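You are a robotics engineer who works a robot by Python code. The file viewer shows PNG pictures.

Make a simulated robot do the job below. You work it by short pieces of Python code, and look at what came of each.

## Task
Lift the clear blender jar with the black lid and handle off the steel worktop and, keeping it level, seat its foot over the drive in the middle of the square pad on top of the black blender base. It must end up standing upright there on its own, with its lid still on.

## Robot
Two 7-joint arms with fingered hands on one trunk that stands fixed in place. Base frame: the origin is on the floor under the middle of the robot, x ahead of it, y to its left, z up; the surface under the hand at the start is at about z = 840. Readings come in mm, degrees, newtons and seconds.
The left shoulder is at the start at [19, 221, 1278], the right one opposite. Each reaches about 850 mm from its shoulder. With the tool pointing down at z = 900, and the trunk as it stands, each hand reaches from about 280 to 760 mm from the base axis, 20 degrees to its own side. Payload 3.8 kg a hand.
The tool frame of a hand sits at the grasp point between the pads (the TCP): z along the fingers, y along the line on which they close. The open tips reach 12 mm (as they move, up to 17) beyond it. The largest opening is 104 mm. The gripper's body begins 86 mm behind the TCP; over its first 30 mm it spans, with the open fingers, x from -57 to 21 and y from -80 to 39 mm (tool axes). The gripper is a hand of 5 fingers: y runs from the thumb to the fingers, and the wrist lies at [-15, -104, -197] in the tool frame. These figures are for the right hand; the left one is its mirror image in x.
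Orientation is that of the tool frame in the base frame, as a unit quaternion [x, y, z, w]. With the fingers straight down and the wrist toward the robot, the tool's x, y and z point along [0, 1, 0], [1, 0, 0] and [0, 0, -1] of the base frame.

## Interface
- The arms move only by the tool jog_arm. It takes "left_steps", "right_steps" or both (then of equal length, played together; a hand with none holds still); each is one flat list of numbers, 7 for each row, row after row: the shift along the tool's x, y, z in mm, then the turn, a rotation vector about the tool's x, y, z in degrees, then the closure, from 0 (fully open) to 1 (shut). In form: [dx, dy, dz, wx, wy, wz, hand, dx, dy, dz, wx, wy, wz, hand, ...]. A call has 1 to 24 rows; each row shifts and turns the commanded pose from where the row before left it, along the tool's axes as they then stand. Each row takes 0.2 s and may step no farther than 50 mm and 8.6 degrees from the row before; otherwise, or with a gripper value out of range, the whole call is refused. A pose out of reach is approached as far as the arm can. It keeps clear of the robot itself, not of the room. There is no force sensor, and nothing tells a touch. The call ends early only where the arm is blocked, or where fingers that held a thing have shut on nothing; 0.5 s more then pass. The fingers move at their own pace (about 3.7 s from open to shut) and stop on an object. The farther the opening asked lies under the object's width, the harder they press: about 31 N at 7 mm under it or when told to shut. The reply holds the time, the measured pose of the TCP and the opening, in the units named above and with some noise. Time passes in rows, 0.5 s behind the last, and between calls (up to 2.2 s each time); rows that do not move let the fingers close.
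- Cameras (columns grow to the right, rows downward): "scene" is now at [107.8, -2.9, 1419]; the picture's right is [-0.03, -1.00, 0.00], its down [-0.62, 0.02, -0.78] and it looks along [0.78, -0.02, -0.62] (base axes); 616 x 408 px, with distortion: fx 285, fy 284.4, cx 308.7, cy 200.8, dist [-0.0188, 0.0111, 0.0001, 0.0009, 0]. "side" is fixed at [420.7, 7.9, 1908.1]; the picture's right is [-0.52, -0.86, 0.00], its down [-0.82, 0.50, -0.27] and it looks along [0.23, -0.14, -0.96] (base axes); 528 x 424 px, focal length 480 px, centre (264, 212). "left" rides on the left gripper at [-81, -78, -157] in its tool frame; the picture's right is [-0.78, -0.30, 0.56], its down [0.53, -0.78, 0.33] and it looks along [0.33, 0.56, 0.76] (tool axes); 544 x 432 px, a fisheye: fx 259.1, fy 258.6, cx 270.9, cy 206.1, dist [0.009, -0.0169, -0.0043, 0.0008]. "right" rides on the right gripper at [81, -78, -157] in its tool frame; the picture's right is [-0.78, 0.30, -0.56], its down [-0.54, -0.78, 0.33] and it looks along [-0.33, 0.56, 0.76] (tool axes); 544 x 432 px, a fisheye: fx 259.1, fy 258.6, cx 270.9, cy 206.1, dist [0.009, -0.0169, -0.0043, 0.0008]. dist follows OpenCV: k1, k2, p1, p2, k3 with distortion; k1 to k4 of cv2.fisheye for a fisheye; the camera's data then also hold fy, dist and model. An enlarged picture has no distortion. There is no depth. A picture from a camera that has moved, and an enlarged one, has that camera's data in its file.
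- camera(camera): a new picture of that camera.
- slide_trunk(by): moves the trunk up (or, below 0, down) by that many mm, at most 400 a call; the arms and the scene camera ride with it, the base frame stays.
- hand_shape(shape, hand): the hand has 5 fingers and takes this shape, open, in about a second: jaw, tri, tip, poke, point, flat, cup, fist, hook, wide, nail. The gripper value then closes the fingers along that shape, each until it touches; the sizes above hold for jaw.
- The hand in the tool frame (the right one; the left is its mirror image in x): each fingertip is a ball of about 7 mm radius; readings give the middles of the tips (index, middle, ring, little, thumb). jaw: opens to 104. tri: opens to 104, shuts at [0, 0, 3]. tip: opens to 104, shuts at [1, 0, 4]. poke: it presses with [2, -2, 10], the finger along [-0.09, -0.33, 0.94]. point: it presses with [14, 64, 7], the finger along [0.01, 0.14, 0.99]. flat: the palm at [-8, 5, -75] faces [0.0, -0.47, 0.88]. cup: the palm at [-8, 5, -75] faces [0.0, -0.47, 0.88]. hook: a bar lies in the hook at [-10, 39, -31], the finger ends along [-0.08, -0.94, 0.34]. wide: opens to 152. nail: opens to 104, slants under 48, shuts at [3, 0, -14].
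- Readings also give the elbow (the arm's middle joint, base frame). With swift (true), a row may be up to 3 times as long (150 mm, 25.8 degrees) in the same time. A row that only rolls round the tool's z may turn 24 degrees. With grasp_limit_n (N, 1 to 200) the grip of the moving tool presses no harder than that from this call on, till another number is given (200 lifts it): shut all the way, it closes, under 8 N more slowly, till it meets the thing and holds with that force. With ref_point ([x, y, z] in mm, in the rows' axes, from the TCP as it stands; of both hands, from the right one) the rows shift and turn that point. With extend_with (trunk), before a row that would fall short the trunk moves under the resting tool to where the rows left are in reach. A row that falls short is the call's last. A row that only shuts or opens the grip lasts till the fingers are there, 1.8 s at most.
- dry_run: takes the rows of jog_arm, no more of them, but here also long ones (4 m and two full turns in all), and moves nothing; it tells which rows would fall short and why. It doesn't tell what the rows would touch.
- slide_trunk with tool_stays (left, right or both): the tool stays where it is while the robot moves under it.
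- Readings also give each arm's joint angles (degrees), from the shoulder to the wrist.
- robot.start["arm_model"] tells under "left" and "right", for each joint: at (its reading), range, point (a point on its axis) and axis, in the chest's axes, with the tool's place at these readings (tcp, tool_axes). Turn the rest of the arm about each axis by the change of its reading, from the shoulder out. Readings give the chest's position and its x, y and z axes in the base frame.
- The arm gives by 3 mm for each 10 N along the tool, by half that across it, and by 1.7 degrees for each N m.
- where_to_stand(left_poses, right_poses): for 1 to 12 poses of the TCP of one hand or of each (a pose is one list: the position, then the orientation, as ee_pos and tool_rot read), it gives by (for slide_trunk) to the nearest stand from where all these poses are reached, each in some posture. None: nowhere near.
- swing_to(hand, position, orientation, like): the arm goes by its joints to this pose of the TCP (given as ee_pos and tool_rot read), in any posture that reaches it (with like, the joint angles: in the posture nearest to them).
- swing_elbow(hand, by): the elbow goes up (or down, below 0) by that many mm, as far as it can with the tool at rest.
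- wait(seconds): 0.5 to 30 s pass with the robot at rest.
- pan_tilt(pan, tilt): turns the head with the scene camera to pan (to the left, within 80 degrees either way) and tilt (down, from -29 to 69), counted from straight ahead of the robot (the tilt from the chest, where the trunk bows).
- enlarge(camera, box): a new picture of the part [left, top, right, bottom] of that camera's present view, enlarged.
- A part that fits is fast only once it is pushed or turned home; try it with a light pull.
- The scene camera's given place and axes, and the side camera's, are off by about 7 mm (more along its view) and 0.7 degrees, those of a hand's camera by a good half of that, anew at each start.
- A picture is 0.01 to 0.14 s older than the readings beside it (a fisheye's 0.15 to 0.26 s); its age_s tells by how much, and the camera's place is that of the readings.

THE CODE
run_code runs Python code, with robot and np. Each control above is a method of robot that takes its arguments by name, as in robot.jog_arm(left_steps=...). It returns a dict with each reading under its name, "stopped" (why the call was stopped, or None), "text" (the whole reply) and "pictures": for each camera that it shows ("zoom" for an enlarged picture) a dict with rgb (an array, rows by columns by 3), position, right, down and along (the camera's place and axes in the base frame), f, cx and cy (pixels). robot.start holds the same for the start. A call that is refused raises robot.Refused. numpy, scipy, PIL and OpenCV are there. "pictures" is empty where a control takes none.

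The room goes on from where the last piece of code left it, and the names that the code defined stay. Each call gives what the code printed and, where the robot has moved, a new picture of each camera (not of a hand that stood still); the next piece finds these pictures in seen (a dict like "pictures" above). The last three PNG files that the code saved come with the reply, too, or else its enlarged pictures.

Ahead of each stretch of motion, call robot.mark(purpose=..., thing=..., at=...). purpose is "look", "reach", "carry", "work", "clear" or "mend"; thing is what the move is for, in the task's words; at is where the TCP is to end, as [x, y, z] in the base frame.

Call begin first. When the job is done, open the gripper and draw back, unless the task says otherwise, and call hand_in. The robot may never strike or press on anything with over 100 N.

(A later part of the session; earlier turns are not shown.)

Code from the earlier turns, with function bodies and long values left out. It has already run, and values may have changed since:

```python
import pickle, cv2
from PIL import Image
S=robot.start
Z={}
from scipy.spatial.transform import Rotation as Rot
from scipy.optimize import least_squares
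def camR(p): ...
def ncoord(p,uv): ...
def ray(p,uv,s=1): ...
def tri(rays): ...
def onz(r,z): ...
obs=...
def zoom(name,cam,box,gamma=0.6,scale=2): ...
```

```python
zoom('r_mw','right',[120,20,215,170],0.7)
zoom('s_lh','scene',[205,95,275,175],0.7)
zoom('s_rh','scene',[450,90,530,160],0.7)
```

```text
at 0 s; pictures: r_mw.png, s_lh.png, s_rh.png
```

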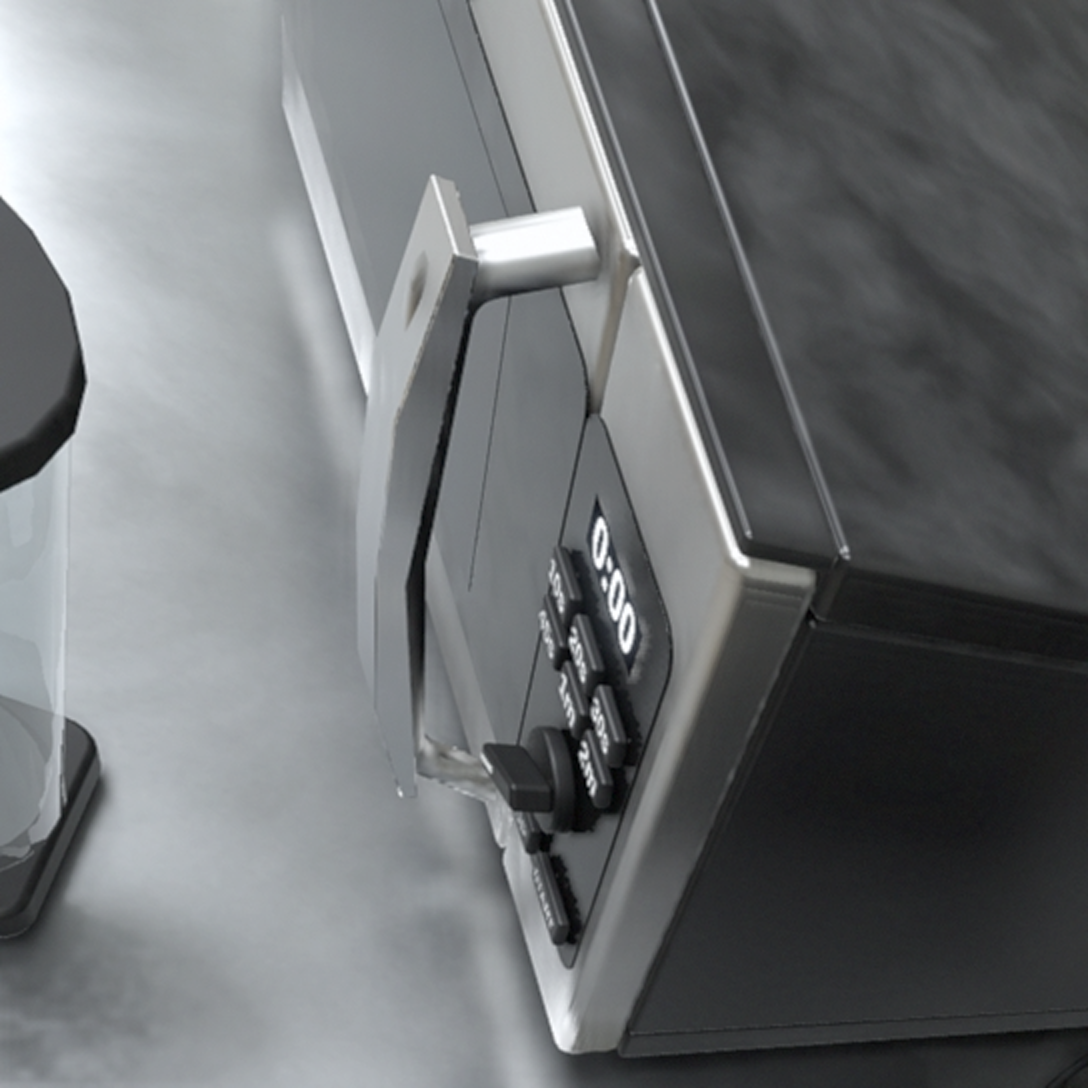

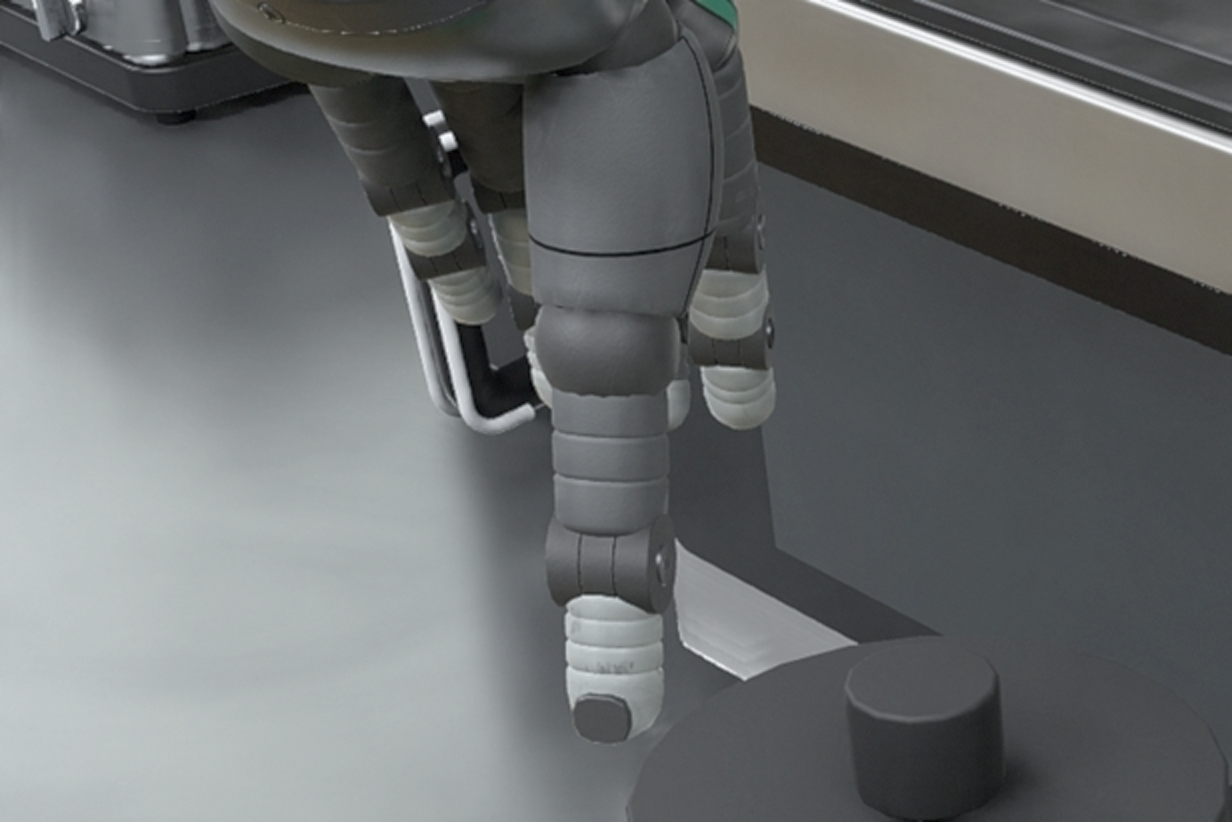

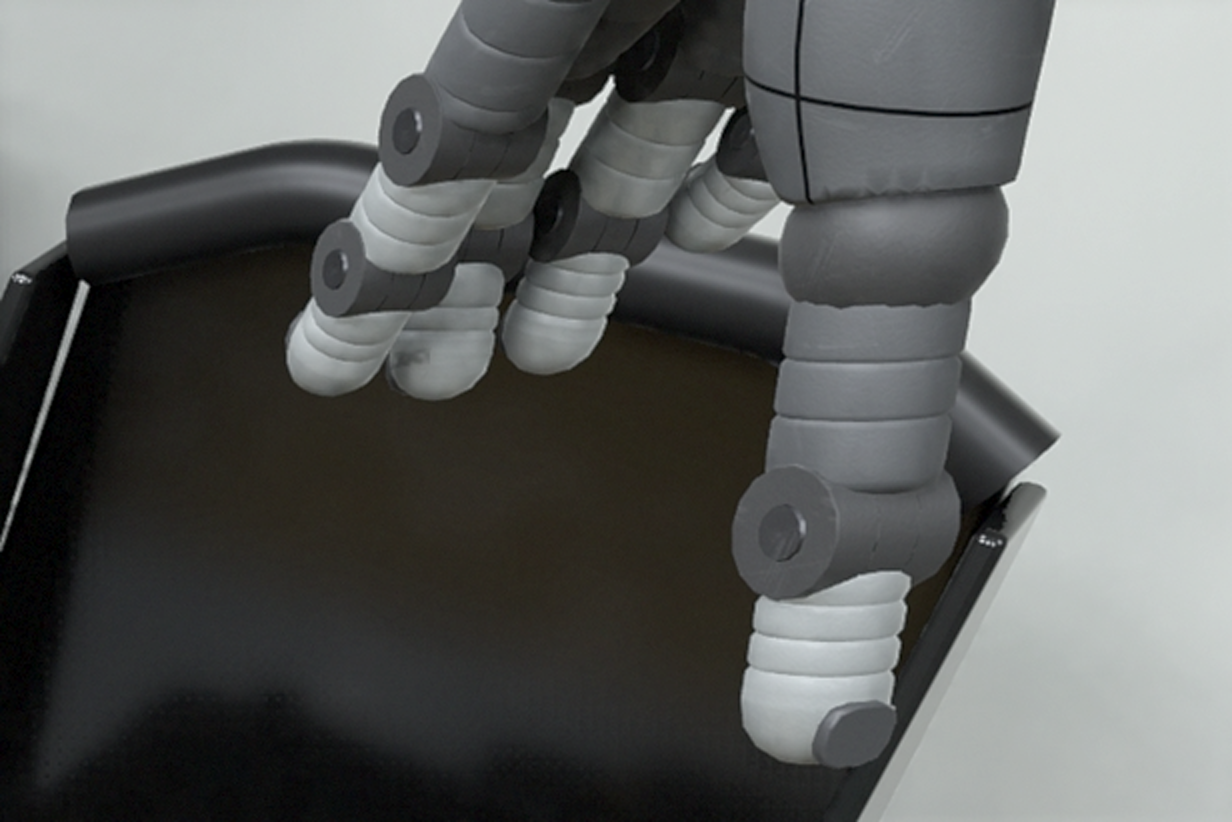

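```python
zoom('r_f','right',[200,160,370,360],0.7)
zoom('l_f','left',[180,160,340,360],0.7)
zoom('t_f','side',[360,90,460,225],0.7)
```

```text
at 0 s; pictures: r_f.png, l_f.png, t_f.png
```

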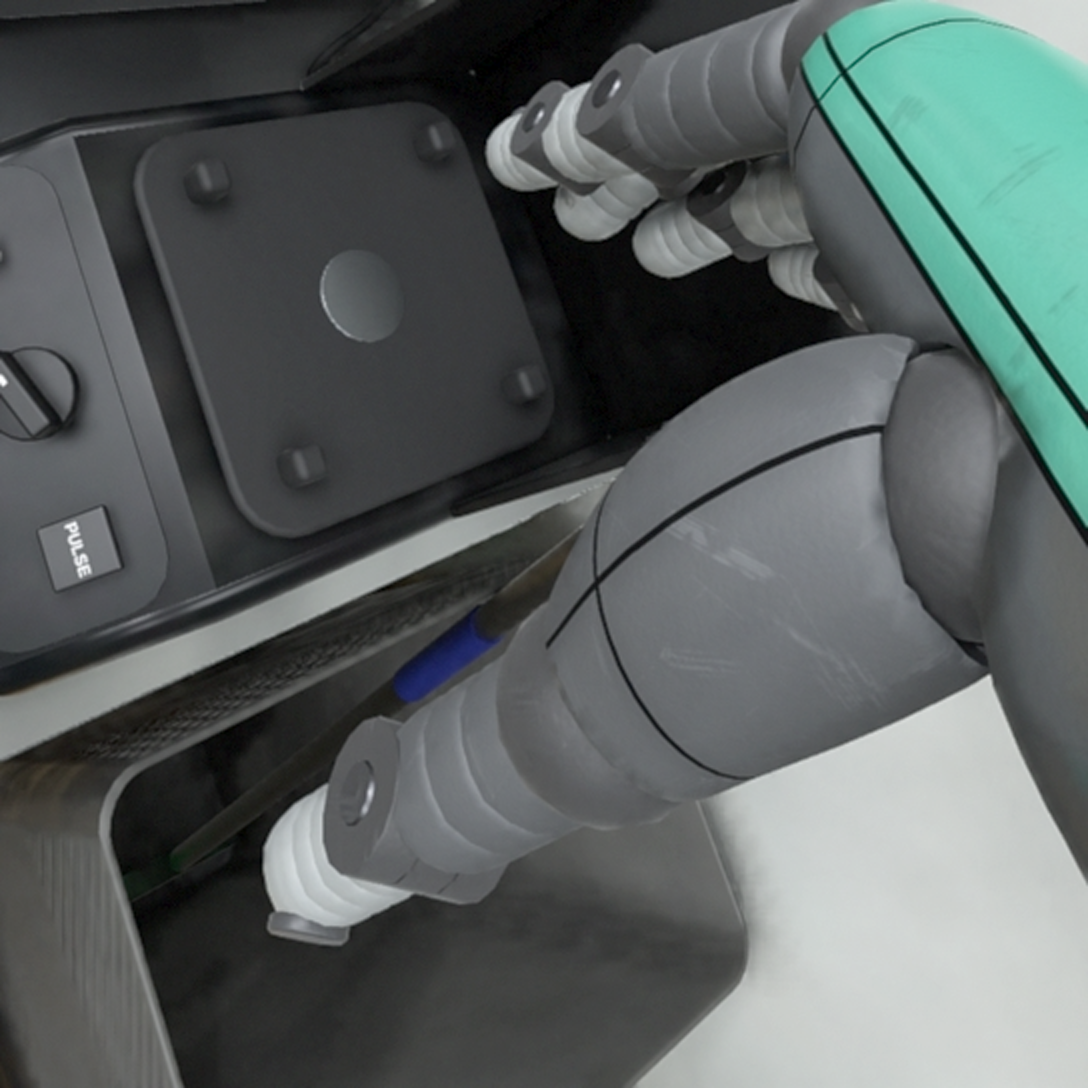

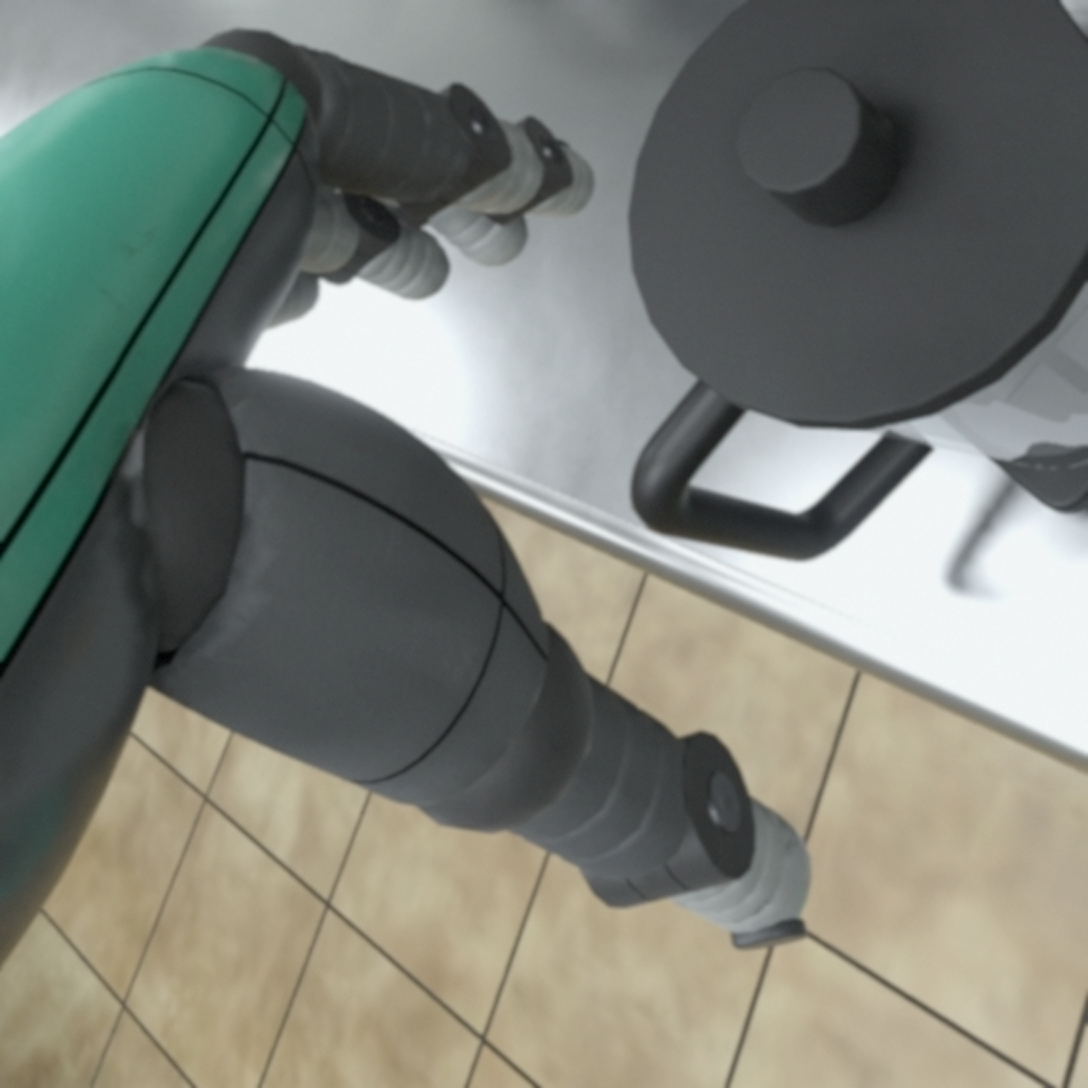

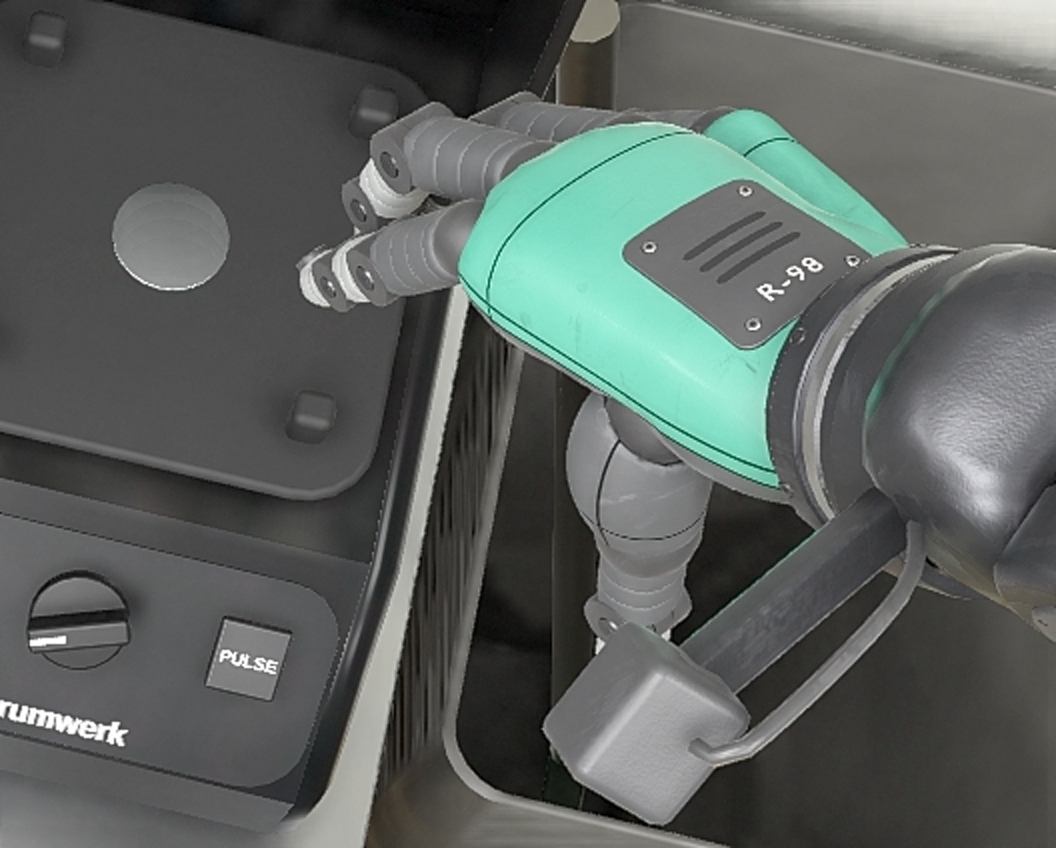

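```python
for n in Z: Z[n]['cam']={'s':'scene','t':'side','l':'left','r':'right'}[n[0]]
for c in ['scene','side','left','right']:
    Z[c+'0']=dict(S['pictures'][c],cam=c)
CAMS=['scene','side','left','right']
corr={c:np.zeros(6) for c in CAMS}
def pose(p,cr=None):
    cr=corr if cr is None else cr
    e=cr[p['cam']];R=camR(p)
    return np.array(p['position'],float)+R@e[:3], R@Rot.from_rotvec(np.radians(e[3:])).as_matrix()
def ray(p,uv,s=2):
    if isinstance(p,str): p=Z[p]
    o,R=pose(p); d=R@ncoord(p,np.array(uv,float)/s); return o,d/np.linalg.norm(d)
def proj(p,X,s=2,cr=None):
    if isinstance(p,str): p=Z[p]
    o,R=pose(p,cr); X=np.atleast_2d(np.array(X,float)); Y=(X-o)@R
    if p.get('dist') is not None:
        K=np.array([[p['f'],0,p['cx']],[0,p.get('fy',p['f']),p['cy']],[0,0,1.]])
        if p['model']=='fisheye':
            r=np.hypot(Y[:,0],Y[:,1]);th=np.arctan2(r,Y[:,2]);k=p['dist']
            td=th*(1+k[0]*th**2+k[1]*th**4+k[2]*th**6+k[3]*th**8)
            uv=np.c_[K[0,0]*td*Y[:,0]/r+K[0,2],K[1,1]*td*Y[:,1]/r+K[1,2]]
        else: uv=cv2.projectPoints(Y[None],np.zeros(3),np.zeros(3),K,np.array(p['dist'],float))[0][:,0]
    else: uv=np.c_[p['f']*Y[:,0]/Y[:,2]+p['cx'],p['f']*Y[:,1]/Y[:,2]+p['cy']]
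    return uv*s
def tips(r,h):
    return np.array(r[h+'_ee_pos'])+Rot.from_quat(r[h+'_tool_rot']).apply(np.array(r[h+'_fingertips'],float))
obs['knob']=[('t_jar',(455,311)),('l_jar',(332,381)),('r_jar',(460,655)),('s_jar2',(673,87))]
obs.update({
'z1':[('s_mw',(566,295)),('t_mw',(485,378)),('l_mw',(343,654)),('r_mw',(600,541))],
'z3':[('s_mw',(627,320)),('t_mw',(622,409)),('l_mw',(464,632)),('r_mw',(627,629))],
'hTL':[('s_mw',(387,160)),('t_mw',(121,363)),('l_mw',(56,666)),('r_mw',(433,177))],
'hTR':[('s_mw',(438,180)),('t_mw',(242,391)),('l_mw',(142,648)),('r_mw',(457,256))],
'hBR':[('s_mw',(423,658)),('t_mw',(378,748)),('l_mw',(298,1047)),('r_mw',(401,796))],
'start':[('s_mw',(601,623)),('t_mw',(676,655)),('l_mw',(503,932))],
'topc':[('s_mw',(781,132)),('t_mw',(814,161)),('l_mw',(675,183)),('r_mw',(846,553))],
'pulse':[('s_base',(597,614)),('t_f',(248,661)),('r_f',(78,549))],
'cross':[('s_jar2',(720,607)),('r_jar',(590,965))],
'ri1':[('s_rh',(336,268)),('t_pad',(744,470)),('r_pad',(877,184))],
'ri2':[('s_rh',(406,130)),('t_pad',(795,459)),('r_pad',(1014,133))],
'rt1':[('s_rh',(780,532)),('r_f',(355,792))],
'rtx':[('s_rh',(799,97)),('r_f',(597,583)),('t_f',(598,513))],
'ltx':[('s_lh',(710,235)),('l_f',(503,596))],
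'lt1':[('s_lh',(663,566)),('l_f',(724,801))],
'li1':[('s_lh',(770,331)),('l_f',(548,150))],
})
tr=tips(S,'right');tl=tips(S,'left')
known=[(tr[0],'s_rh',(334,349)),(tr[1],'s_rh',(441,351)),(tr[2],'s_rh',(551,327)),(tr[4],'s_rh',(814,696)),
(tl[0],'s_lh',(740,395)),(tl[4],'s_lh',(615,695)),(tl[3],'s_lh',(471,294)),
(tr[0],'r_f',(526,151)),(tr[1],'r_f',(594,202)),(tr[2],'r_f',(671,240)),(tr[4],'r_f',(325,865)),
(tl[0],'l_f',(557,180)),(tl[1],'l_f',(492,231)),(tl[2],'l_f',(415,264)),(tl[4],'l_f',(752,872)),
(tr[0],'t_pad',(738,466))]
for X,n,uv in known: print(n,proj(n,X)[0],uv)
def BA(obs,known):
    names=list(obs)
    X0=np.array([tri([ray(n,uv) for n,uv in obs[k]])[0] for k in names])
    def f(x):
        cr={c:x[6*i:6*i+6] for i,c in enumerate(CAMS)};P=x[24:].reshape(-1,3);r=[]
        for c in CAMS:
            k=1 if c in('scene','side') else .55
            r+=list(cr[c]/(k*np.array([4,4,7,.4,.4,.4])))
        for k,X in zip(names,P):
            for n,uv in obs[k]:
                d=np.linalg.norm(X-Z[n]['position']);sg=np.hypot(2,0.4*2*Z[n]['f']/d)
                r+=list((proj(n,X,2,cr)[0]-uv)/sg)
        for X,n,uv in known:
            d=np.linalg.norm(X-Z[n]['position']);sg=np.hypot(2,1.2*2*Z[n]['f']/d)
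            r+=list((proj(n,X,2,cr)[0]-uv)/sg)
        return np.array(r)
    res=least_squares(f,np.r_[np.concatenate([corr[c] for c in CAMS]),X0.ravel()],loss='soft_l1')
    cov=np.linalg.inv(res.jac.T@res.jac);sd=np.sqrt(np.diag(cov))
    for i,c in enumerate(CAMS): corr[c]=res.x[6*i:6*i+6]; print(c,np.round(corr[c],2).tolist())
    P=dict(zip(names,res.x[24:].reshape(-1,3)))
    for i,k in enumerate(names): print(k,P[k],sd[24+3*i:27+3*i],[round(float(np.linalg.norm(proj(n,P[k])[0]-uv)),1) for n,uv in obs[k]])
    print([round(float(np.linalg.norm(proj(n,X)[0]-uv)),1) for X,n,uv in known],res.cost)
    return P
P=BA(obs,known)
```

```text
s_rh [335.9 334.9] (334, 349)
s_rh [439.5 336.5] (441, 351)
s_rh [559.2 309.3] (551, 327)
s_rh [815.1 693.7] (814, 696)
s_lh [719.2 381.6] (740, 395)
s_lh [585.3 682.7] (615, 695)
s_lh [442.1 280.3] (471, 294)
r_f [504.9 165.9] (526, 151)
r_f [573.  211.8] (594, 202)
r_f [654.3 250.7] (671, 240)
r_f [303.1 847.2] (325, 865)
l_f [554.4 157.9] (557, 180)
l_f [490.9 205.7] (492, 231)
l_f [408.  246.2] (415, 264)
l_f [754.5 843.8] (752, 872)
t_pad [739.7 542.6] (738, 466)
scene [-4.87, -0.88, -5.78, -0.01, 0.13, 0.08]
side [3.39, 3.41, -1.15, -0.85, -0.32, 0.03]
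left [0.74, -3.83, -1.74, 0.12, -0.33, -0.14]
right [-2.92, -0.24, 6.48, -0.54, 0.04, 0.02]
drive [ 697.7 -378.6  961.2] [2.  1.5 2.4] [0.4, 1.1, 1.6]
pBL [ 778.8 -378.6  977.1] [2.4 1.6 2.5] [0.9, 0.5, 1.6]
pBR [ 697.8 -458.8  977.4] [2.1 1.9 2.4] [0.8, 0.6, 1.9]
pFL [ 698.6 -297.8  976.9] [1.9 1.2 2.2] [2.3, 1.6, 1.1]
pFR [ 617.3 -378.3  977.3] [1.6 1.4 2.1] [0.7, 0.7, 0.8]
knob [ 689.3   74.5 1079.3] [1.6 0.8 2. ] [1.4, 1.2, 3.7, 3.5]
z1 [ 775.9  -95.9 1066.4] [1.8 0.7 1.7] [1.6, 1.1, 0.7, 2.0]
z3 [ 754.2 -117.6 1066.5] [1.7 0.7 1.6] [1.3, 0.9, 0.8, 0.8]
hTL [ 796.6  -28.  1113.5] [1.8 0.7 1.5] [1.1, 1.5, 0.7, 0.4]
hTR [ 778.3  -46.3 1113.6] [1.7 0.7 1.5] [1.4, 0.8, 0.8, 0.5]
hBR [778.3 -44.8 886. ] [2.3 0.9 2.8] [0.5, 1.2, 1.3, 0.6]
start [ 746.6 -116.8  928.6] [2.1 0.9 2.8] [0.3, 0.4, 0.6]
topc [ 750.2 -164.8 1142.3] [1.5 0.7 1.3] [0.7, 2.4, 1.0, 1.9]
pulse [ 563.  -325.6  933.7] [1.6 1.4 3. ] [0.3, 1.3, 1.2]
cross [688.4  75.5 864.7] [2.5 1.3 3.1] [0.4, 0.7]
ri1 [ 586.4 -292.8 1233.6] [1.1 0.9 0.9] [1.4, 0.9, 2.0]
ri2 [ 577.6 -290.8 1257.5] [1.1 0.9 0.9] [0.8, 0.9, 2.5]
rt1 [ 480.6 -297.1 1240.4] [0.8 0.9 1. ] [0.2, 0.3]
rtx [ 496.7 -287.5 1289.1] [1.  1.1 0.9] [1.1, 4.9, 5.6]
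ltx [ 549.5   83.9 1243.5] [1.1 0.9 1. ] [1.5, 2.1]
lt1 [ 534.2   95.8 1193.3] [0.9 0.8 1.1] [0.4, 0.5]
li1 [ 639.    91.1 1187.9] [1.8 0.9 1.4] [0.7, 0.8]
[1.4, 3.5, 5.8, 10.5, 2.9, 2.3, 3.2, 5.3, 3.0, 3.6, 6.9, 1.8, 4.1, 4.5, 2.3, 8.9] 21.868588241594214
at 0 s; pictures: none, as the robot has not moved
```

```python
def T(*a): 
    return tri([ray(n,uv) for n,uv in a])
print('handle top corner',*T(('s_jar2',(338,335)),('l_jar',(143,870)),('r_jar',(128,622))))
print('handle bot corner',*T(('s_jar2',(400,583)),('l_jar',(345,932)),('r_jar',(303,826))))
print('foot near',*T(('s_jar2',(645,742)),('l_jar',(690,893)),('t_jar',(628,670)),('r_jar',(482,991))))
print('foot right',*T(('s_jar2',(872,676)),('l_jar',(893,665)),('t_jar',(805,462)),('r_jar',(655,1041))))
print('hood L',*T(('s_hood',(444,163)),('t_hood',(338,186))))
print('hood R',*T(('s_hood',(912,289)),('t_hood',(860,301))))
print('hood Lb',*T(('s_hood',(288,548)),('t_hood',(257,572))))
print('hood barR',*T(('s_hood',(942,240)),('t_hood',(885,218))))
print('hood barL',*T(('s_hood',(467,122)),('t_hood',(356,103))))
print('hood backL',*T(('s_pad',(426,58)),('r_pad',(764,102))))
# lid circle
lid={'t_jar':[(460,78),(532,79),(599,98),(658,132),(705,181),(738,241),(205,360),(211,300),(232,238),(272,178),(326,128),(390,95)],
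'l_jar':[(100,497),(110,430),(142,345),(187,277),(252,212),(325,165),(400,137),(480,126),(550,132),(620,158),(682,205),(108,570),(130,640),(172,703)],
's_jar2':[(449,185),(460,145),(495,110),(875,105),(905,150),(622,297),(695,297),(555,285),(765,285),(825,262)]}
def f(x):
    return [np.hypot(*(onz(ray(n,uv),x[2])[:2]-x[:2]))-x[3] for n in lid for uv in lid[n]]
r=least_squares(f,[689,75,1050,70]);print(r.x,r.fun)
JC=r.x[:2]
# distance of silhouette rays from the axis
def axd(n,uv,C=JC):
    o,d=ray(n,uv);t=np.dot(C-o[:2],d[:2])/np.dot(d[:2],d[:2]);p=o+t*d;return np.hypot(*(p[:2]-C)),p[2]
for n,uv in [('s_jar2',(487,312)),('s_jar2',(567,552)),('s_jar2',(600,655)),('s_jar2',(893,250)),('s_jar2',(870,440)),('s_jar2',(848,620)),('r_jar',(680,830)),('r_jar',(680,960)),('r_jar',(330,790)),('r_jar',(490,968))]:
    print(n,uv,np.array(axd(n,uv)))
```

```text
handle top corner [ 648.2  176.8 1019.1] [1.3 1.4 1.5]
handle bot corner [649.7 175.5 915.3] [0.7 0.2 0.4]
foot near [633.9  99.5 854.9] [1.2 1.2 0.8 2. ]
foot right [665.4  20.4 850.1] [0.8 1.2 1.6 2.4]
hood L [ 818.6 -364.5 1140.4] [0.4 0.4]
hood R [ 680.8 -499.3 1141. ] [0. 0.]
hood Lb [ 771.7 -318.5  956.7] [0.2 0.2]
hood barR [ 699.5 -518.2 1153.3] [0.5 0.5]
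hood barL [ 838.5 -381.6 1152.5] [1.2 1.2]
hood backL [ 841.4 -389.6  953.1] [0.4 0.4]
[ 689.7   74.9 1052.1   70.3] [ 0.  -0.1 -0.1  0.2  0.4  0.8  0.4  0.4  0.6  0.4  0.5  0.2 -0.5 -0.6 -0.5 -0.6 -0.4 -0.3 -0.3 -0.2  0.  -0.   0.  -1.  -0.3  0.4  0.1  1.1  1.  -0.6 -0.
 -0.5 -0.2 -0.5  0.2  0.1]
s_jar2 (487, 312) [  65.  1008.6]
s_jar2 (567, 552) [ 51.7 901.9]
s_jar2 (600, 655) [ 45.7 849.6]
s_jar2 (893, 250) [  65.3 1018.7]
s_jar2 (870, 440) [ 55.7 939.3]
s_jar2 (848, 620) [ 45.2 853.6]
r_jar (680, 830) [  63.7 1004. ]
r_jar (680, 960) [ 49.3 876. ]
r_jar (330, 790) [  63.6 1007.4]
r_jar (490, 968) [ 49.8 871.3]
at 0 s; pictures: none, as the robot has not moved
```

```python
AM=S['arm_model']['right']
def FK(q,st=S,all=False):
    Rr=np.eye(3);t=np.zeros(3);pts=[]
    for i in range(7):
        a=np.array(AM['axis'][i]);a=a/np.linalg.norm(a);p=np.array(AM['point'][i])
        pts.append(Rr@p+t)
        Ri=Rot.from_rotvec(a*np.radians(q[i]-AM['at'][i])).as_matrix()
        t=Rr@(p-Ri@p)+t;Rr=Rr@Ri
    C=np.array(st['chest axes']).T;c=np.array(st['chest position'])
    pos=C@(Rr@np.array(AM['tcp'])+t)+c;Rt=C@Rr@np.array(AM['tool_axes']).T
    if all: return pos,Rt,np.array([C@p+c for p in pts])
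    return pos,Rt
def sideR(head,pitch=0):
    h=np.radians(head);p=np.radians(pitch)
    z=np.array([np.cos(h)*np.cos(p),np.sin(h)*np.cos(p),-np.sin(p)]);y=np.array([np.sin(h),-np.cos(h),0]);x=np.cross(y,z)
    return Rot.from_matrix(np.array([x,y,z]).T)
lo,hi=np.array(AM['range']).T
def IK(p,R,q0,st=S,w=0.02):
    def f(q):
        a,b=FK(q,st);return np.r_[a-p,300*(Rot.from_matrix(b)*R.inv()).as_rotvec(),w*(q-q0)]
    r=least_squares(f,np.clip(q0,lo+.1,hi-.1),bounds=(lo,hi));return r.x,np.linalg.norm(r.fun[:6])
def rows(p0,R0,poses):
    out=[]
    for p,R,g in poses:
        out+=list(R0.inv().apply(np.array(p)-p0))+list((R0.inv()*R).as_rotvec(degrees=True))+[g]
        p0,R0=np.array(p,float),R
    return [float(v) for v in out]
p0=np.array(S['right_ee_pos']);R0=Rot.from_quat(S['right_tool_rot']);q0=np.array(S['right_joint angles'])
print(FK(q0,all=True))
JC=np.array([689.4,74.9]);DC=np.array([697.9,-378.5])
for q in (q0,np.array([40,30,-30,70,60,-30,0.])):
  for pos,h in (((*JC,930),62),((*JC,930),70),((*DC,1055),-5),((*DC,1055),3),((540,-200,1085),25)):
    qq,e=IK(np.array(pos),sideR(h),q);print(pos,h,qq,round(e,1),FK(qq,all=True)[2][[3,5]].ravel())
Rg=sideR(62);pre=np.r_[JC,935]-Rg.apply([0,0,110])
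print(pre)
print(robot.dry_run(right_steps=rows(p0,R0,[(pre,Rg,0),(np.r_[JC,930],Rg,0),((540,-200,1085),sideR(25),0),(np.r_[DC,1085],sideR(-5),0),(np.r_[DC,1053],sideR(-5),0)]))['text'])
print(robot.where_to_stand(right_poses=[[*JC,930,*Rg.as_quat()],[*DC,1053,*sideR(-5).as_quat()]])['text'])
tool=lambda X:R0.inv().apply(X-p0)
for k in ['ri1','ri2','rt1','rtx']: print(k,tool(P[k]))
x,e=T(('s_rh',(553,213)),('r_f',(713,185)));print('ring dip',tool(x),e)
for nm,uv in (('mid dip',(787,367)),('mid pip',(828,306))):
    o,d=ray('t_pad',uv);o=tool(o);d=R0.inv().apply(d)
    print(nm,o+d*(-3-o[0])/d[0])
```

```text
(array([ 535.9, -306.8, 1223.5]), array([[-0.,  1., -0.],
       [ 1.,  0., -0.],
       [-0., -0., -1.]]), array([[  20.6, -152.1, 1278.2],
       [  20.6, -221.1, 1278.2],
       [  63.7, -296.3, 1265.1],
       [ 187.2, -461. , 1249.6],
       [ 277.8, -432.3, 1303.1],
       [ 431.7, -321.8, 1420.9],
       [ 464.7, -321.8, 1376.9]]))
(np.float64(689.4), np.float64(74.9), 930) 62 [  52.4  -10.4  -65.    11.3 -130.6  -31.4  -89.5] 5.3 [ 246.7 -141.9 1108.7  500.6  -51.1  919.5]
(np.float64(689.4), np.float64(74.9), 930) 70 [  54.6   -7.8  -74.6   11.1 -137.8  -32.7  -73.7] 13.0 [ 252.7 -153.1 1111.9  513.   -75.8  925.5]
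(np.float64(697.9), np.float64(-378.5), 1055) -5 [  95.8   26.  -147.    68.3 -164.    75.3   49.7] 2.0 [ 291.3 -334.4 1272.3  511.8 -255.6 1040.7]
(np.float64(697.9), np.float64(-378.5), 1055) 3 [  38.2  -21.3   43.9   72.7 -136.5   -3.5 -172. ] 0.0 [ 203.7 -134.1 1065.9  495.4 -284.6 1040. ]
(540, -200, 1085) 25 [  -7.6  -23.     8.9  118.5 -164.    15.1 -126.2] 17.8 [   5.1 -111.2 1006.5  316.5 -205.  1058.3]
(np.float64(689.4), np.float64(74.9), 930) 62 [ 51.9 -10.7 -59.4  11.2  43.1  31.1  91.2] 5.3 [ 246.6 -141.6 1108.7  500.5  -51.1  919.4]
(np.float64(689.4), np.float64(74.9), 930) 70 [ 54.1  -8.  -69.9  11.1  37.   32.4 106.9] 13.1 [ 252.6 -153.  1111.8  512.9  -75.9  925.4]
(np.float64(697.9), np.float64(-378.5), 1055) -5 [ 30.9  -6.4  15.4  68.6  86.3  30.6 -10.7] 0.0 [ 186.9 -196.2 1037.7  510.6 -257.2 1040. ]
(np.float64(697.9), np.float64(-378.5), 1055) 3 [ 27.1  -0.   11.   72.6 102.   24.6 -18.3] 0.0 [ 171.6 -226.6 1026.6  495.5 -284.5 1040. ]
(540, -200, 1085) 25 [ -3.   23.2 -18.  119.8 130.   42.2 -24.6] 0.0 [  25.9 -327.9 1004.9  317.1 -188.6 1070. ]
[637.8 -22.2 935. ]
right hand would fall short: row 2 (row 2: the arm is stretched; short by 7.0 mm and 0.0 degrees; another posture of the arm reaches the last pose; with extend_with the robot looks for a place from which the rows are in reach)
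right fingertips at the last pose, as now bent (base frame): [[696.0, -437.0, 1061.0], [697.0, -438.0, 1044.0], [693.0, -438.0, 1027.0], [674.0, -434.0, 1012.0], [705.0, -320.0, 1055.0]]
by: -200.0
ri1 [ 13.8  52.2 -12.6]
ri2 [ 15.8  43.4 -36.5]
rt1 [  9.5 -53.6 -19.4]
rtx [ 19.1 -37.5 -68.1]
ring dip [-21.8  60.2 -17.6] [0.3 0.3]
mid dip [ -3.   64.2 -14.7]
mid pip [ -3.   62.7 -41.5]
at 0 s; pictures: scene, side
```

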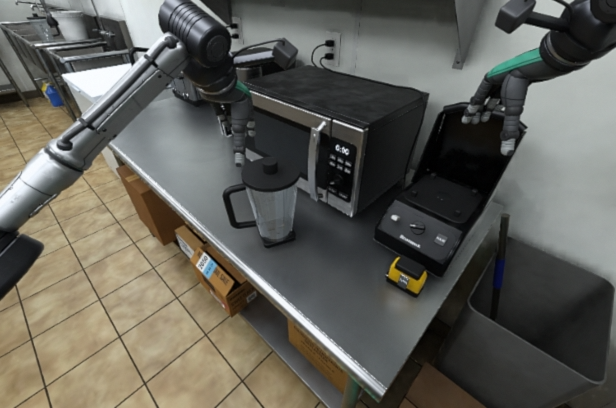

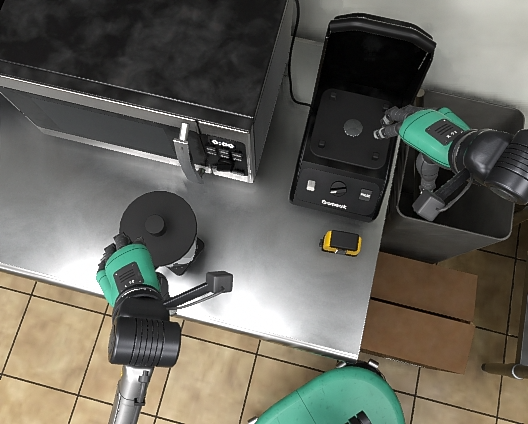

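```python
# foot yaw from its edges and the handle
for n,a,b,z in [('s_jar2',(665,743),(862,689),853),('l_jar',(715,882),(885,693),853),('t_jar',(650,665),(800,482),853),('t_jar',(545,617),(610,667),853),('l_jar',(600,832),(670,890),853)]:
    A=onz(ray(n,a),z);B=onz(ray(n,b),z);d=(B-A)[:2];d/=np.linalg.norm(d)
    print(n,round(np.degrees(np.arctan2(d[1],d[0]))%90,1),round(abs(d[0]*(A[1]-JC[1])-d[1]*(A[0]-JC[0])),1))
A=T(('s_jar2',(645,742)),('l_jar',(690,893)),('t_jar',(628,670)),('r_jar',(482,991)))[0]
# lower edge of the foot's near face
nrm=np.array([np.cos(np.radians(201.7)),np.sin(np.radians(201.7)),0])
for uv in [(760,717),(760,741),(680,765),(850,715)]:
    o,d=ray('s_jar2',uv);t=(46.5-np.dot(o-np.r_[JC,0],nrm))/np.dot(d,nrm);print(uv,o+t*d)
print('tape',tri([ray('scene0',(409,266),1),ray('side0',(343,240),1),ray('right0',(133,277),1)]))
print('table corner',tri([ray('scene0',(385,392),1),ray('side0',(359,354),1),ray('right0',(50,349),1)]))
print(robot.where_to_stand(right_poses=[[*JC,938,*sideR(55).as_quat()],[*DC,1061,*sideR(-11).as_quat()]])['text'])
from scipy.spatial.transform import Slerp
for dz in (100,150):
    st=dict(S);st['chest position']=np.array(S['chest position'])-[0,0,dz]
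    Rg=sideR(55);pre=np.r_[JC,938]-Rg.apply([0,0,110])
    W=[(p0-[0,0,dz],R0),(pre,Rg),(np.r_[JC,938],Rg),(np.array([600,-100,1080]),sideR(30)),(np.array([600,-270,1100]),sideR(0)),(np.r_[DC,1100],sideR(-11))]
    q=q0.copy()
    for (a,Ra),(b,Rb) in zip(W[:-1],W[1:]):
        sl=Slerp([0,1],Rot.concatenate([Ra,Rb]))
        for i in range(1,13):
            q,e=IK(a+(b-a)*i/12,sl(i/12),q,st)
            if i%4==0: print(q,round(e,1),FK(q,st,True)[2][[3,5]].ravel())
    print()
```

```text
s_jar2 19.2 47.0
l_jar 20.6 46.9
t_jar 21.2 46.6
t_jar 22.5 47.3
l_jar 22.4 46.3
(760, 717) [645.3  59.9 852.5]
(760, 741) [645.   60.6 840.6]
(680, 765) [634.1  88.  841.1]
(850, 715) [657.6  29.  839.5]
tape (array([ 508.3, -238.4,  907.8]), array([0.2, 0.7, 0.8]))
table corner (array([ 288.4, -146.9,  823.9]), array([2.2, 2.6, 0.5]))
by: -200.0
[  55.2   60.   -40.3  108.5 -119.    62.2 -120.6] 0.0 [ 164.6 -464.4 1099.3  423.8 -294.7 1211.1]
[  32.5   44.   -34.6  108.1 -150.2   37.9  -89.2] 0.0 [ 154.7 -411.9 1000.1  419.6 -229.7 1071.6]
[  14.2   -1.7  -15.4   86.9 -164.     9.6 -104.1] 0.0 [ 111.1 -204.7  899.5  427.6 -116.9  923.1]
[  18.7   -7.4  -14.3   79.2 -164.     7.8 -108.6] 0.0 [ 131.9 -176.2  910.4  448.7  -86.8  923.1]
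[  24.   -12.5  -12.8   70.1 -164.     4.9 -112.4] 0.0 [ 154.3 -151.5  926.4  469.7  -56.8  923.1]
[  30.5  -16.9  -10.8   59.  -164.     0.8 -115.2] 0.0 [ 179.3 -131.   948.4  490.7  -26.8  923.1]
[  18.8  -23.    -1.8   81.9 -164.    10.9 -127. ] 14.2 [ 127.1 -106.1  930.1  452.7  -67.   960.8]
[  12.2  -23.     0.7   97.8 -164.    16.5 -128. ] 40.5 [  97.9 -107.3  919.   419.4 -116.7  989.9]
[   8.2  -23.     4.3  110.8 -164.    21.9 -128.1] 64.8 [  79.9 -109.   913.5  386.1 -165.5 1020.9]
[   9.   -23.    10.1  111.7 -164.    18.6 -129.1] 81.9 [  83.5 -111.8  913.2  383.8 -199.4 1016.3]
[  11.7  -23.    16.6  110.7 -164.    14.8 -130.8] 98.0 [  95.2 -114.8  915.   387.1 -232.6 1012.1]
[  16.6  -23.    23.8  107.2 -164.     9.8 -133.7] 112.5 [ 116.3 -117.9  920.7  398.2 -264.3 1007.8]
[  27.9  -23.    31.1   95.1 -164.     3.5 -139.3] 106.5 [ 164.3 -121.   942.7  447.  -277.3 1006.7]
[  39.8  -23.    32.6   76.  -135.4  -20.9 -172. ] 78.4 [ 209.3 -121.6  976.6  517.5 -233.7 1007.6]
[  55.   -23.    48.1   64.2 -147.1  -22.  -172. ] 56.1 [ 254.5 -127.2 1027.8  558.3 -254.3 1036.1]

[  57.2   59.4  -39.6  108.1 -117.9   64.4 -121. ] 0.0 [ 169.4 -462.7 1053.2  423.8 -294.7 1177.8]
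[  36.5   45.3  -34.7  109.9 -147.1   41.7  -88.7] 0.0 [ 164.4 -416.7  963.4  419.6 -229.7 1054.9]
[  14.7   -5.8  -11.9   93.8 -164.    18.6 -108.1] 0.0 [ 113.4 -185.6  852.1  427.6 -116.9  923.1]
[  18.8  -12.4  -10.    86.4 -164.    16.8 -114.1] 0.0 [ 131.3 -153.2  865.   448.7  -86.8  923.1]
[  23.6  -18.1   -7.6   77.8 -164.    13.9 -119.3] 0.0 [ 150.4 -126.8  882.5  469.7  -56.8  923.1]
[  29.6  -22.5   -4.6   67.6 -164.     9.9 -123.3] 0.0 [ 171.9 -107.   904.1  490.7  -26.8  923.1]
[  21.   -23.    -1.6   86.6 -164.    17.2 -126.3] 28.0 [ 136.6 -106.2  884.3  457.7  -78.4  951.9]
[  15.6  -23.     1.4  101.5 -164.    23.1 -127.2] 54.6 [ 113.3 -107.6  873.9  424.  -129.1  981.1]
[  13.   -23.     5.6  113.8 -164.    29.1 -127.5] 79.0 [ 101.8 -109.6  869.1  390.1 -178.8 1012.6]
[  13.8  -23.    11.5  114.8 -164.    25.8 -129.1] 95.8 [ 105.  -112.4  869.   386.3 -212.7 1007.9]
[  16.3  -23.    18.   113.9 -164.    21.9 -131.4] 111.5 [ 115.9 -115.4  871.5  388.1 -245.4 1003.6]
[  21.   -23.    25.   110.6 -164.    16.5 -134.9] 125.5 [ 135.6 -118.5  878.4  398.1 -276.4  999.4]
[  31.9  -23.    32.    98.2 -164.     9.3 -141.1] 119.7 [ 180.2 -121.4  903.   447.5 -288.8  997.8]
[  45.1  -23.    34.9   75.4 -138.5  -18.9 -172. ] 96.8 [ 226.9 -122.5  944.2  529.8 -242.   993.4]
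[  62.9  -23.    53.6   61.7 -153.4  -20.9 -172. ] 71.7 [ 272.5 -128.8 1009.   573.4 -261.1 1029.2]
at 0 s; pictures: scene, side
```

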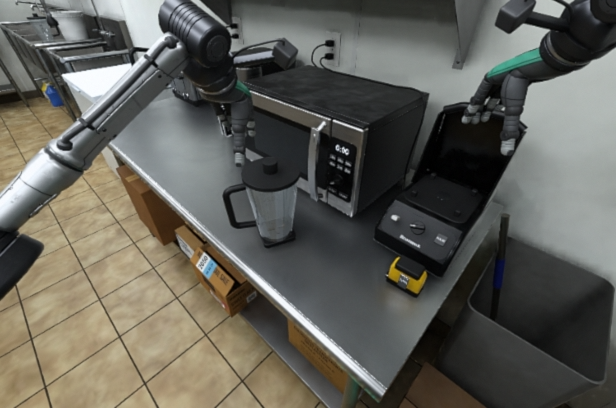

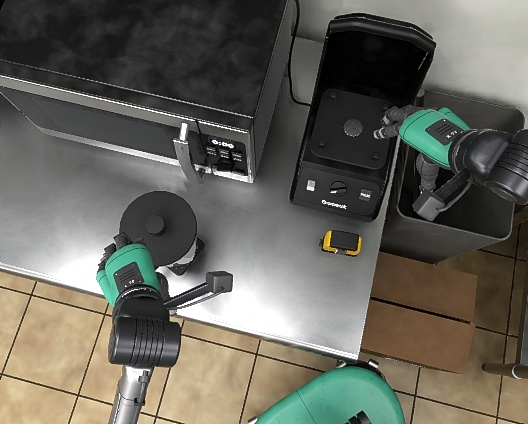

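```python
def swivel(pts):
    s,e,w=pts[1],pts[3],pts[5];a=(w-s)/np.linalg.norm(w-s)
    dn=np.array([0,0,-1.]);dn-=a*dn.dot(a);dn/=np.linalg.norm(dn);out=np.cross(dn,a)
    if out[1]>0: out=-out
    return np.degrees(np.arctan2((e-s).dot(out),(e-s).dot(dn)))
def IKs(p,R,sw,q0,st):
    def f(q):
        a,b,pts=FK(q,st,True);return np.r_[a-p,300*(Rot.from_matrix(b)*R.inv()).as_rotvec(),3*(swivel(pts)-sw)]
    r=least_squares(f,q0);q=(r.x+180)%360-180
    return q,np.linalg.norm(r.fun)
def flip(q):
    q=q.copy();q[4]+=180;q[5]*=-1;q[6]+=180;return (q+180)%360-180
print('swivel now',swivel(FK(q0,S,True)[2]))
for dz in (100,):
    st=dict(S);st['chest position']=np.array(S['chest position'])-[0,0,dz]
    for nm,p,h in [('pre',pre,55),('grasp',np.r_[JC,938],55),('m1',[610,-100,1060],35),('m2',[600,-270,1100],8),('over',np.r_[DC,1100],-11),('seat',np.r_[DC,1059],-11),('back',np.r_[DC,1059]-sideR(-11).apply([0,0,110]),-11)]:
        print(nm)
        for sw in (10,30,50,70,90):
            q,e=IKs(np.array(p),sideR(h),sw,np.array([40,20,-30,70,90,40,20.]),st)
            if q[4]>0:q=flip(q)
            print('  ',sw,q,flip(q)[4:],round(e,1),FK(q,st,True)[2][3])
```

```text
swivel now 63.36022016401825
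pre
   10 [ 16.    3.8 -21.   86.9  -9.8  -9.3 108.3] [170.2   9.3 -71.7] 0.0 [ 119.1 -230.1  901.9]
   30 [ 23.   16.5 -36.1  86.9 -47.1 -16.2 161.8] [132.9  16.2 -18.2] 0.0 [ 145.9 -287.4  921.2]
   50 [  34.    26.8  -54.1   86.9  -53.4  -26.4 -175.2] [126.6  26.4   4.8] 0.0 [ 179.9 -331.1  957.6]
   70 [  49.1   32.9  -75.5   86.9  -51.1  -36.7 -160. ] [128.9  36.7  20. ] 0.0 [ 217.  -355.8 1006.7]
   90 [  66.3   33.6  -98.9   86.9  -45.6  -46.4 -147. ] [134.4  46.4  33. ] 0.0 [ 252.7 -358.5 1062.4]
grasp
   10 [ 34.   -6.9 -27.5  59.  -76.6  -9.1 175.5] [103.4   9.1  -4.5] 0.0 [ 196.3 -172.2  948.3]
   30 [  40.1    1.4  -44.4   59.   -70.   -18.1 -173.1] [110.   18.1   6.9] 0.0 [ 218.3 -207.7  961.7]
   50 [  48.4    7.6  -62.2   59.   -61.5  -26.5 -163.1] [118.5  26.5  16.9] 0.0 [ 242.8 -233.9  986.9]
   70 [  58.3   10.9  -80.9   59.   -52.4  -34.3 -153.1] [127.6  34.3  26.9] 0.0 [ 266.9 -247.6 1020.8]
   90 [  68.9   10.8 -100.    59.   -42.8  -41.2 -142.9] [137.2  41.2  37.1] 0.0 [ 287.7 -247.3 1059.4]
m1
   10 [ 15.1   5.5 -19.1 110.7 -31.5 -39.3 125.4] [148.5  39.3 -54.6] 0.0 [ 114.5 -239.6  900.8]
   30 [ 22.5  21.2 -31.1 110.7 -32.9 -47.7 144.6] [147.1  47.7 -35.4] 0.0 [ 142.6 -312.2  927.3]
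   50 [ 34.8  34.6 -47.1 110.7 -30.7 -55.9 161.4] [149.3  55.9 -18.6] 0.0 [ 175.1 -369.   977.2]
   70 [ 53.7  43.8 -69.3 110.7 -26.2 -63.4 177.2] [153.8  63.4  -2.8] 0.0 [ 208.1 -403.  1044.4]
   90 [  77.9   45.9  -96.7  110.7  -19.8  -69.5 -167.2] [160.2  69.5  12.8] 0.0 [ 237.6 -410.2 1120.8]
m2
   10 [ 16.3   7.8  -8.8 115.5 -44.4 -55.2 131.1] [135.6  55.2 -48.9] 0.0 [ 121.6 -256.3  904.9]
   30 [ 20.8  25.  -19.4 115.5 -39.1 -65.9 144.8] [140.9  65.9 -35.2] 0.0 [ 134.5 -335.5  933.1]
   50 [ 30.3  40.8 -34.  115.5 -31.7 -75.2 158.6] [148.3  75.2 -21.4] 0.0 [ 152.6 -399.5  986.1]
   70 [ 48.8  53.4 -57.1 115.5 -22.5 -82.5 173.1] [157.5  82.5  -6.9] 0.0 [ 173.6 -440.6 1057.5]
   90 [  79.4   58.2  -91.9  115.5  -11.8  -87.3 -171.6] [168.2  87.3   8.4] 0.0 [ 195.1 -453.8 1138.8]
over
   10 [ 38.8   8.   -5.8  80.3 -60.3 -57.3 147.9] [119.7  57.3 -32.1] 0.0 [ 218.4 -258.5  964.6]
   30 [ 42.1  21.1 -21.4  80.3 -48.2 -67.2 156. ] [131.8  67.2 -24. ] 0.0 [ 220.2 -316.2  985.3]
   50 [ 49.8  32.8 -39.6  80.3 -35.3 -75.3 165.5] [144.7  75.3 -14.5] 0.0 [ 225.8 -363.4 1024. ]
   70 [ 63.   41.4 -62.4  80.3 -21.7 -81.1 176.5] [158.3  81.1  -3.5] 0.0 [ 234.4 -394.4 1076.2]
   90 [  81.    44.7  -89.5   80.3   -7.3  -84.2 -171.7] [172.7  84.2   8.3] 0.0 [ 245.  -405.4 1135.6]
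seat
   10 [ 36.    7.7  -5.9  77.4 -64.4 -55.2 154.4] [115.6  55.2 -25.6] 0.0 [ 207.8 -257.   955. ]
   30 [ 39.2  20.4 -21.8  77.4 -51.8 -65.2 161.6] [128.2  65.2 -18.4] 0.0 [ 211.  -312.6  974.5]
   50 [ 46.8  31.7 -40.3  77.4 -38.7 -73.6 170.4] [141.3  73.6  -9.6] 0.0 [ 219.3 -358.1 1011.1]
   70 [  59.4   39.9  -62.9   77.4  -24.9  -79.8 -179.3] [155.1  79.8   0.7] 0.0 [ 231.4 -388.  1060.5]
   90 [  76.5   43.   -89.3   77.4  -10.4  -83.3 -167.9] [169.6  83.3  12.1] 0.0 [ 246.  -398.7 1116.6]
back
   10 [ 16.2   8.3  -6.  106.9 -61.3 -62.1 145.5] [118.7  62.1 -34.5] 0.0 [ 120.8 -260.1  905.1]
   30 [ 19.8  24.8 -17.8 106.9 -51.5 -74.8 154.5] [128.5  74.8 -25.5] 0.0 [ 130.3 -335.1  931. ]
   50 [ 28.3  40.  -33.3 106.9 -40.3 -85.7 165.2] [139.7  85.7 -14.8] 0.0 [ 147.3 -396.2  979.6]
   70 [ 45.5  52.  -56.6 106.9 -27.2 -94.2 177.8] [152.8  94.2  -2.2] 0.0 [ 170.  -435.9 1045.2]
   90 [  73.4   56.9  -90.3  106.9  -12.4  -99.4 -167.8] [167.6  99.4  12.2] 0.0 [ 195.4 -449.5 1119.7]
at 0 s; pictures: none, as the robot has not moved
```

```python
for end,h in (([560,-130,1150],55),([590,-70,1090],55),([540,-160,1200],50)):
  for sw in (50,):
    q1,e=IKs(np.array(end,float),sideR(h),sw,np.array([40,20,-30,70,120,40,20.]),S)
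    if q1[4]<0:q1=flip(q1)
    print(end,q1,e)
    for t in np.linspace(0,1,11):
        p,R,pts=FK(q0+(q1-q0)*t,S,True)
        d=np.array(end)-p0;s=np.clip((p-p0).dot(d)/d.dot(d),0,1)
        print('  ',p,round(np.linalg.norm(p-p0-s*d)),'cam',p+R@[81,-78,-157],'wrist',pts[5])
print('bracket',tri([ray('scene0',(457,64),1),ray('right0',(390,97),1)]))
```

```text
[560, -130, 1150] [ 14.6  43.9 -25.2 118.4 171.6  25.  -37.3] 1.0597114304103208e-12
   [ 535.9 -306.8 1223.5] 3 cam [ 457.9 -225.8 1380.5] wrist [ 431.7 -321.8 1420.9]
   [ 477.9 -181.2 1208.6] 80 cam [ 444.2 -201.6 1397.7] wrist [ 437.1 -308.3 1388.1]
   [ 406.4  -98.3 1255.8] 187 cam [ 450.2 -204.5 1411. ] wrist [ 439.1 -295.8 1355.6]
   [ 361.1  -74.9 1340.6] 277 cam [ 475.2 -218.9 1400.2] wrist [ 438.1 -284.2 1323.5]
   [ 366.2 -104.3 1421.7] 319 cam [ 503.1 -225.1 1358.7] wrist [ 434.2 -273.7 1292.4]
   [ 419.5 -160.5 1460.3] 301 cam [ 513.4 -211.8 1299.6] wrist [ 427.5 -264.2 1262.3]
   [ 495.8 -211.1 1438.6] 241 cam [ 495.9 -182.8 1247.5] wrist [ 418.4 -255.7 1233.5]
   [ 562.2 -231.7 1366.4] 165 cam [ 458.  -155.3 1222.9] wrist [ 406.9 -248.2 1206.3]
   [ 595.  -215.8 1274.3] 98 cam [ 420.3 -148.5 1226.8] wrist [ 393.5 -241.7 1180.8]
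   [ 589.8 -174.8 1195.5] 45 cam [ 401.6 -171.  1239. ] wrist [ 378.2 -236.2 1157. ]
   [ 560. -130. 1150.] 0 cam [ 406.1 -213.9 1231. ] wrist [ 361.3 -231.6 1135.1]
[590, -70, 1090] [ 25.   37.  -42.5 105.  145.7  25.7 -14.5] 4.876453533922714e-13
   [ 535.9 -306.8 1223.5] 3 cam [ 457.9 -225.8 1380.5] wrist [ 431.7 -321.8 1420.9]
   [ 489.3 -185.4 1201.9] 79 cam [ 457.1 -199.7 1391.8] wrist [ 443.8 -306.  1384.7]
   [ 430.8  -98.2 1235.2] 178 cam [ 473.8 -196.7 1395.7] wrist [ 452.1 -290.3 1347.8]
   [ 394.6  -59.9 1303.8] 258 cam [ 504.6 -202.4 1373.7] wrist [ 456.5 -274.8 1310.6]
   [ 401.2  -66.8 1372.7] 295 cam [ 532.1 -199.4 1321.7] wrist [ 457.2 -259.3 1273.6]
   [ 449.1 -100.1 1408.1] 283 cam [ 537.  -178.1 1254.9] wrist [ 454.3 -244.1 1237.1]
   [ 517.8 -135.  1392. ] 235 cam [ 512.7 -143.6 1199.1] wrist [ 447.8 -229.1 1201.5]
   [ 579.4 -151.6 1328.8] 172 cam [ 471.  -112.4 1173.9] wrist [ 438.  -214.3 1167.2]
   [ 613.2 -141.8 1240.9] 109 cam [ 435.1 -102.  1177.6] wrist [ 425.2 -199.8 1134.5]
   [ 613.8 -110.3 1155. ] 52 cam [ 423.5 -119.2 1186.9] wrist [ 409.5 -185.5 1103.7]
   [ 590.  -70. 1090.] 0 cam [ 436.1 -153.9 1171. ] wrist [ 391.3 -171.6 1075.1]
[540, -160, 1200] [ 11.   46.7 -16.6 127.9 178.1  34.7 -41.2] 3.9757669366891547e-13
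   [ 535.9 -306.8 1223.5] 3 cam [ 457.9 -225.8 1380.5] wrist [ 431.7 -321.8 1420.9]
   [ 470.4 -180.8 1210.9] 69 cam [ 437.4 -200.8 1400.1] wrist [ 432.5 -307.7 1391.1]
   [ 388.8 -100.  1260.8] 174 cam [ 435.9 -203.1 1417.2] wrist [ 430.2 -295.1 1362.2]
   [ 331.6  -81.3 1349.5] 268 cam [ 453.7 -216.7 1413.1] wrist [ 425.2 -283.9 1334.4]
   [ 324.8 -117.  1437.2] 323 cam [ 476.3 -223.1 1381.7] wrist [ 417.6 -274.2 1307.9]
   [ 369.8 -180.3 1486. ] 327 cam [ 484.9 -212.  1334.2] wrist [ 407.7 -265.9 1282.9]
   [ 444.6 -238.  1476.9] 278 cam [ 469.  -187.6 1292.1] wrist [ 395.8 -259.  1259.6]
   [ 517.1 -264.9 1416.2] 200 cam [ 434.1 -166.1 1272.5] wrist [ 382.2 -253.5 1238.1]
   [ 560.8 -252.8 1330.2] 118 cam [ 397.7 -164.3 1276.7] wrist [ 367.1 -249.1 1218.5]
   [ 565.9 -211.2 1250.8] 51 cam [ 377.6 -188.9 1287.6] wrist [ 350.7 -246.  1200.8]
   [ 540. -160. 1200.] 0 cam [ 379.3 -230.1 1281. ] wrist [ 333.2 -243.9 1185.1]
bracket (array([1013.6, -475.2, 1215.6]), array([2., 2.]))
at 0 s; pictures: none, as the robot has not moved
```

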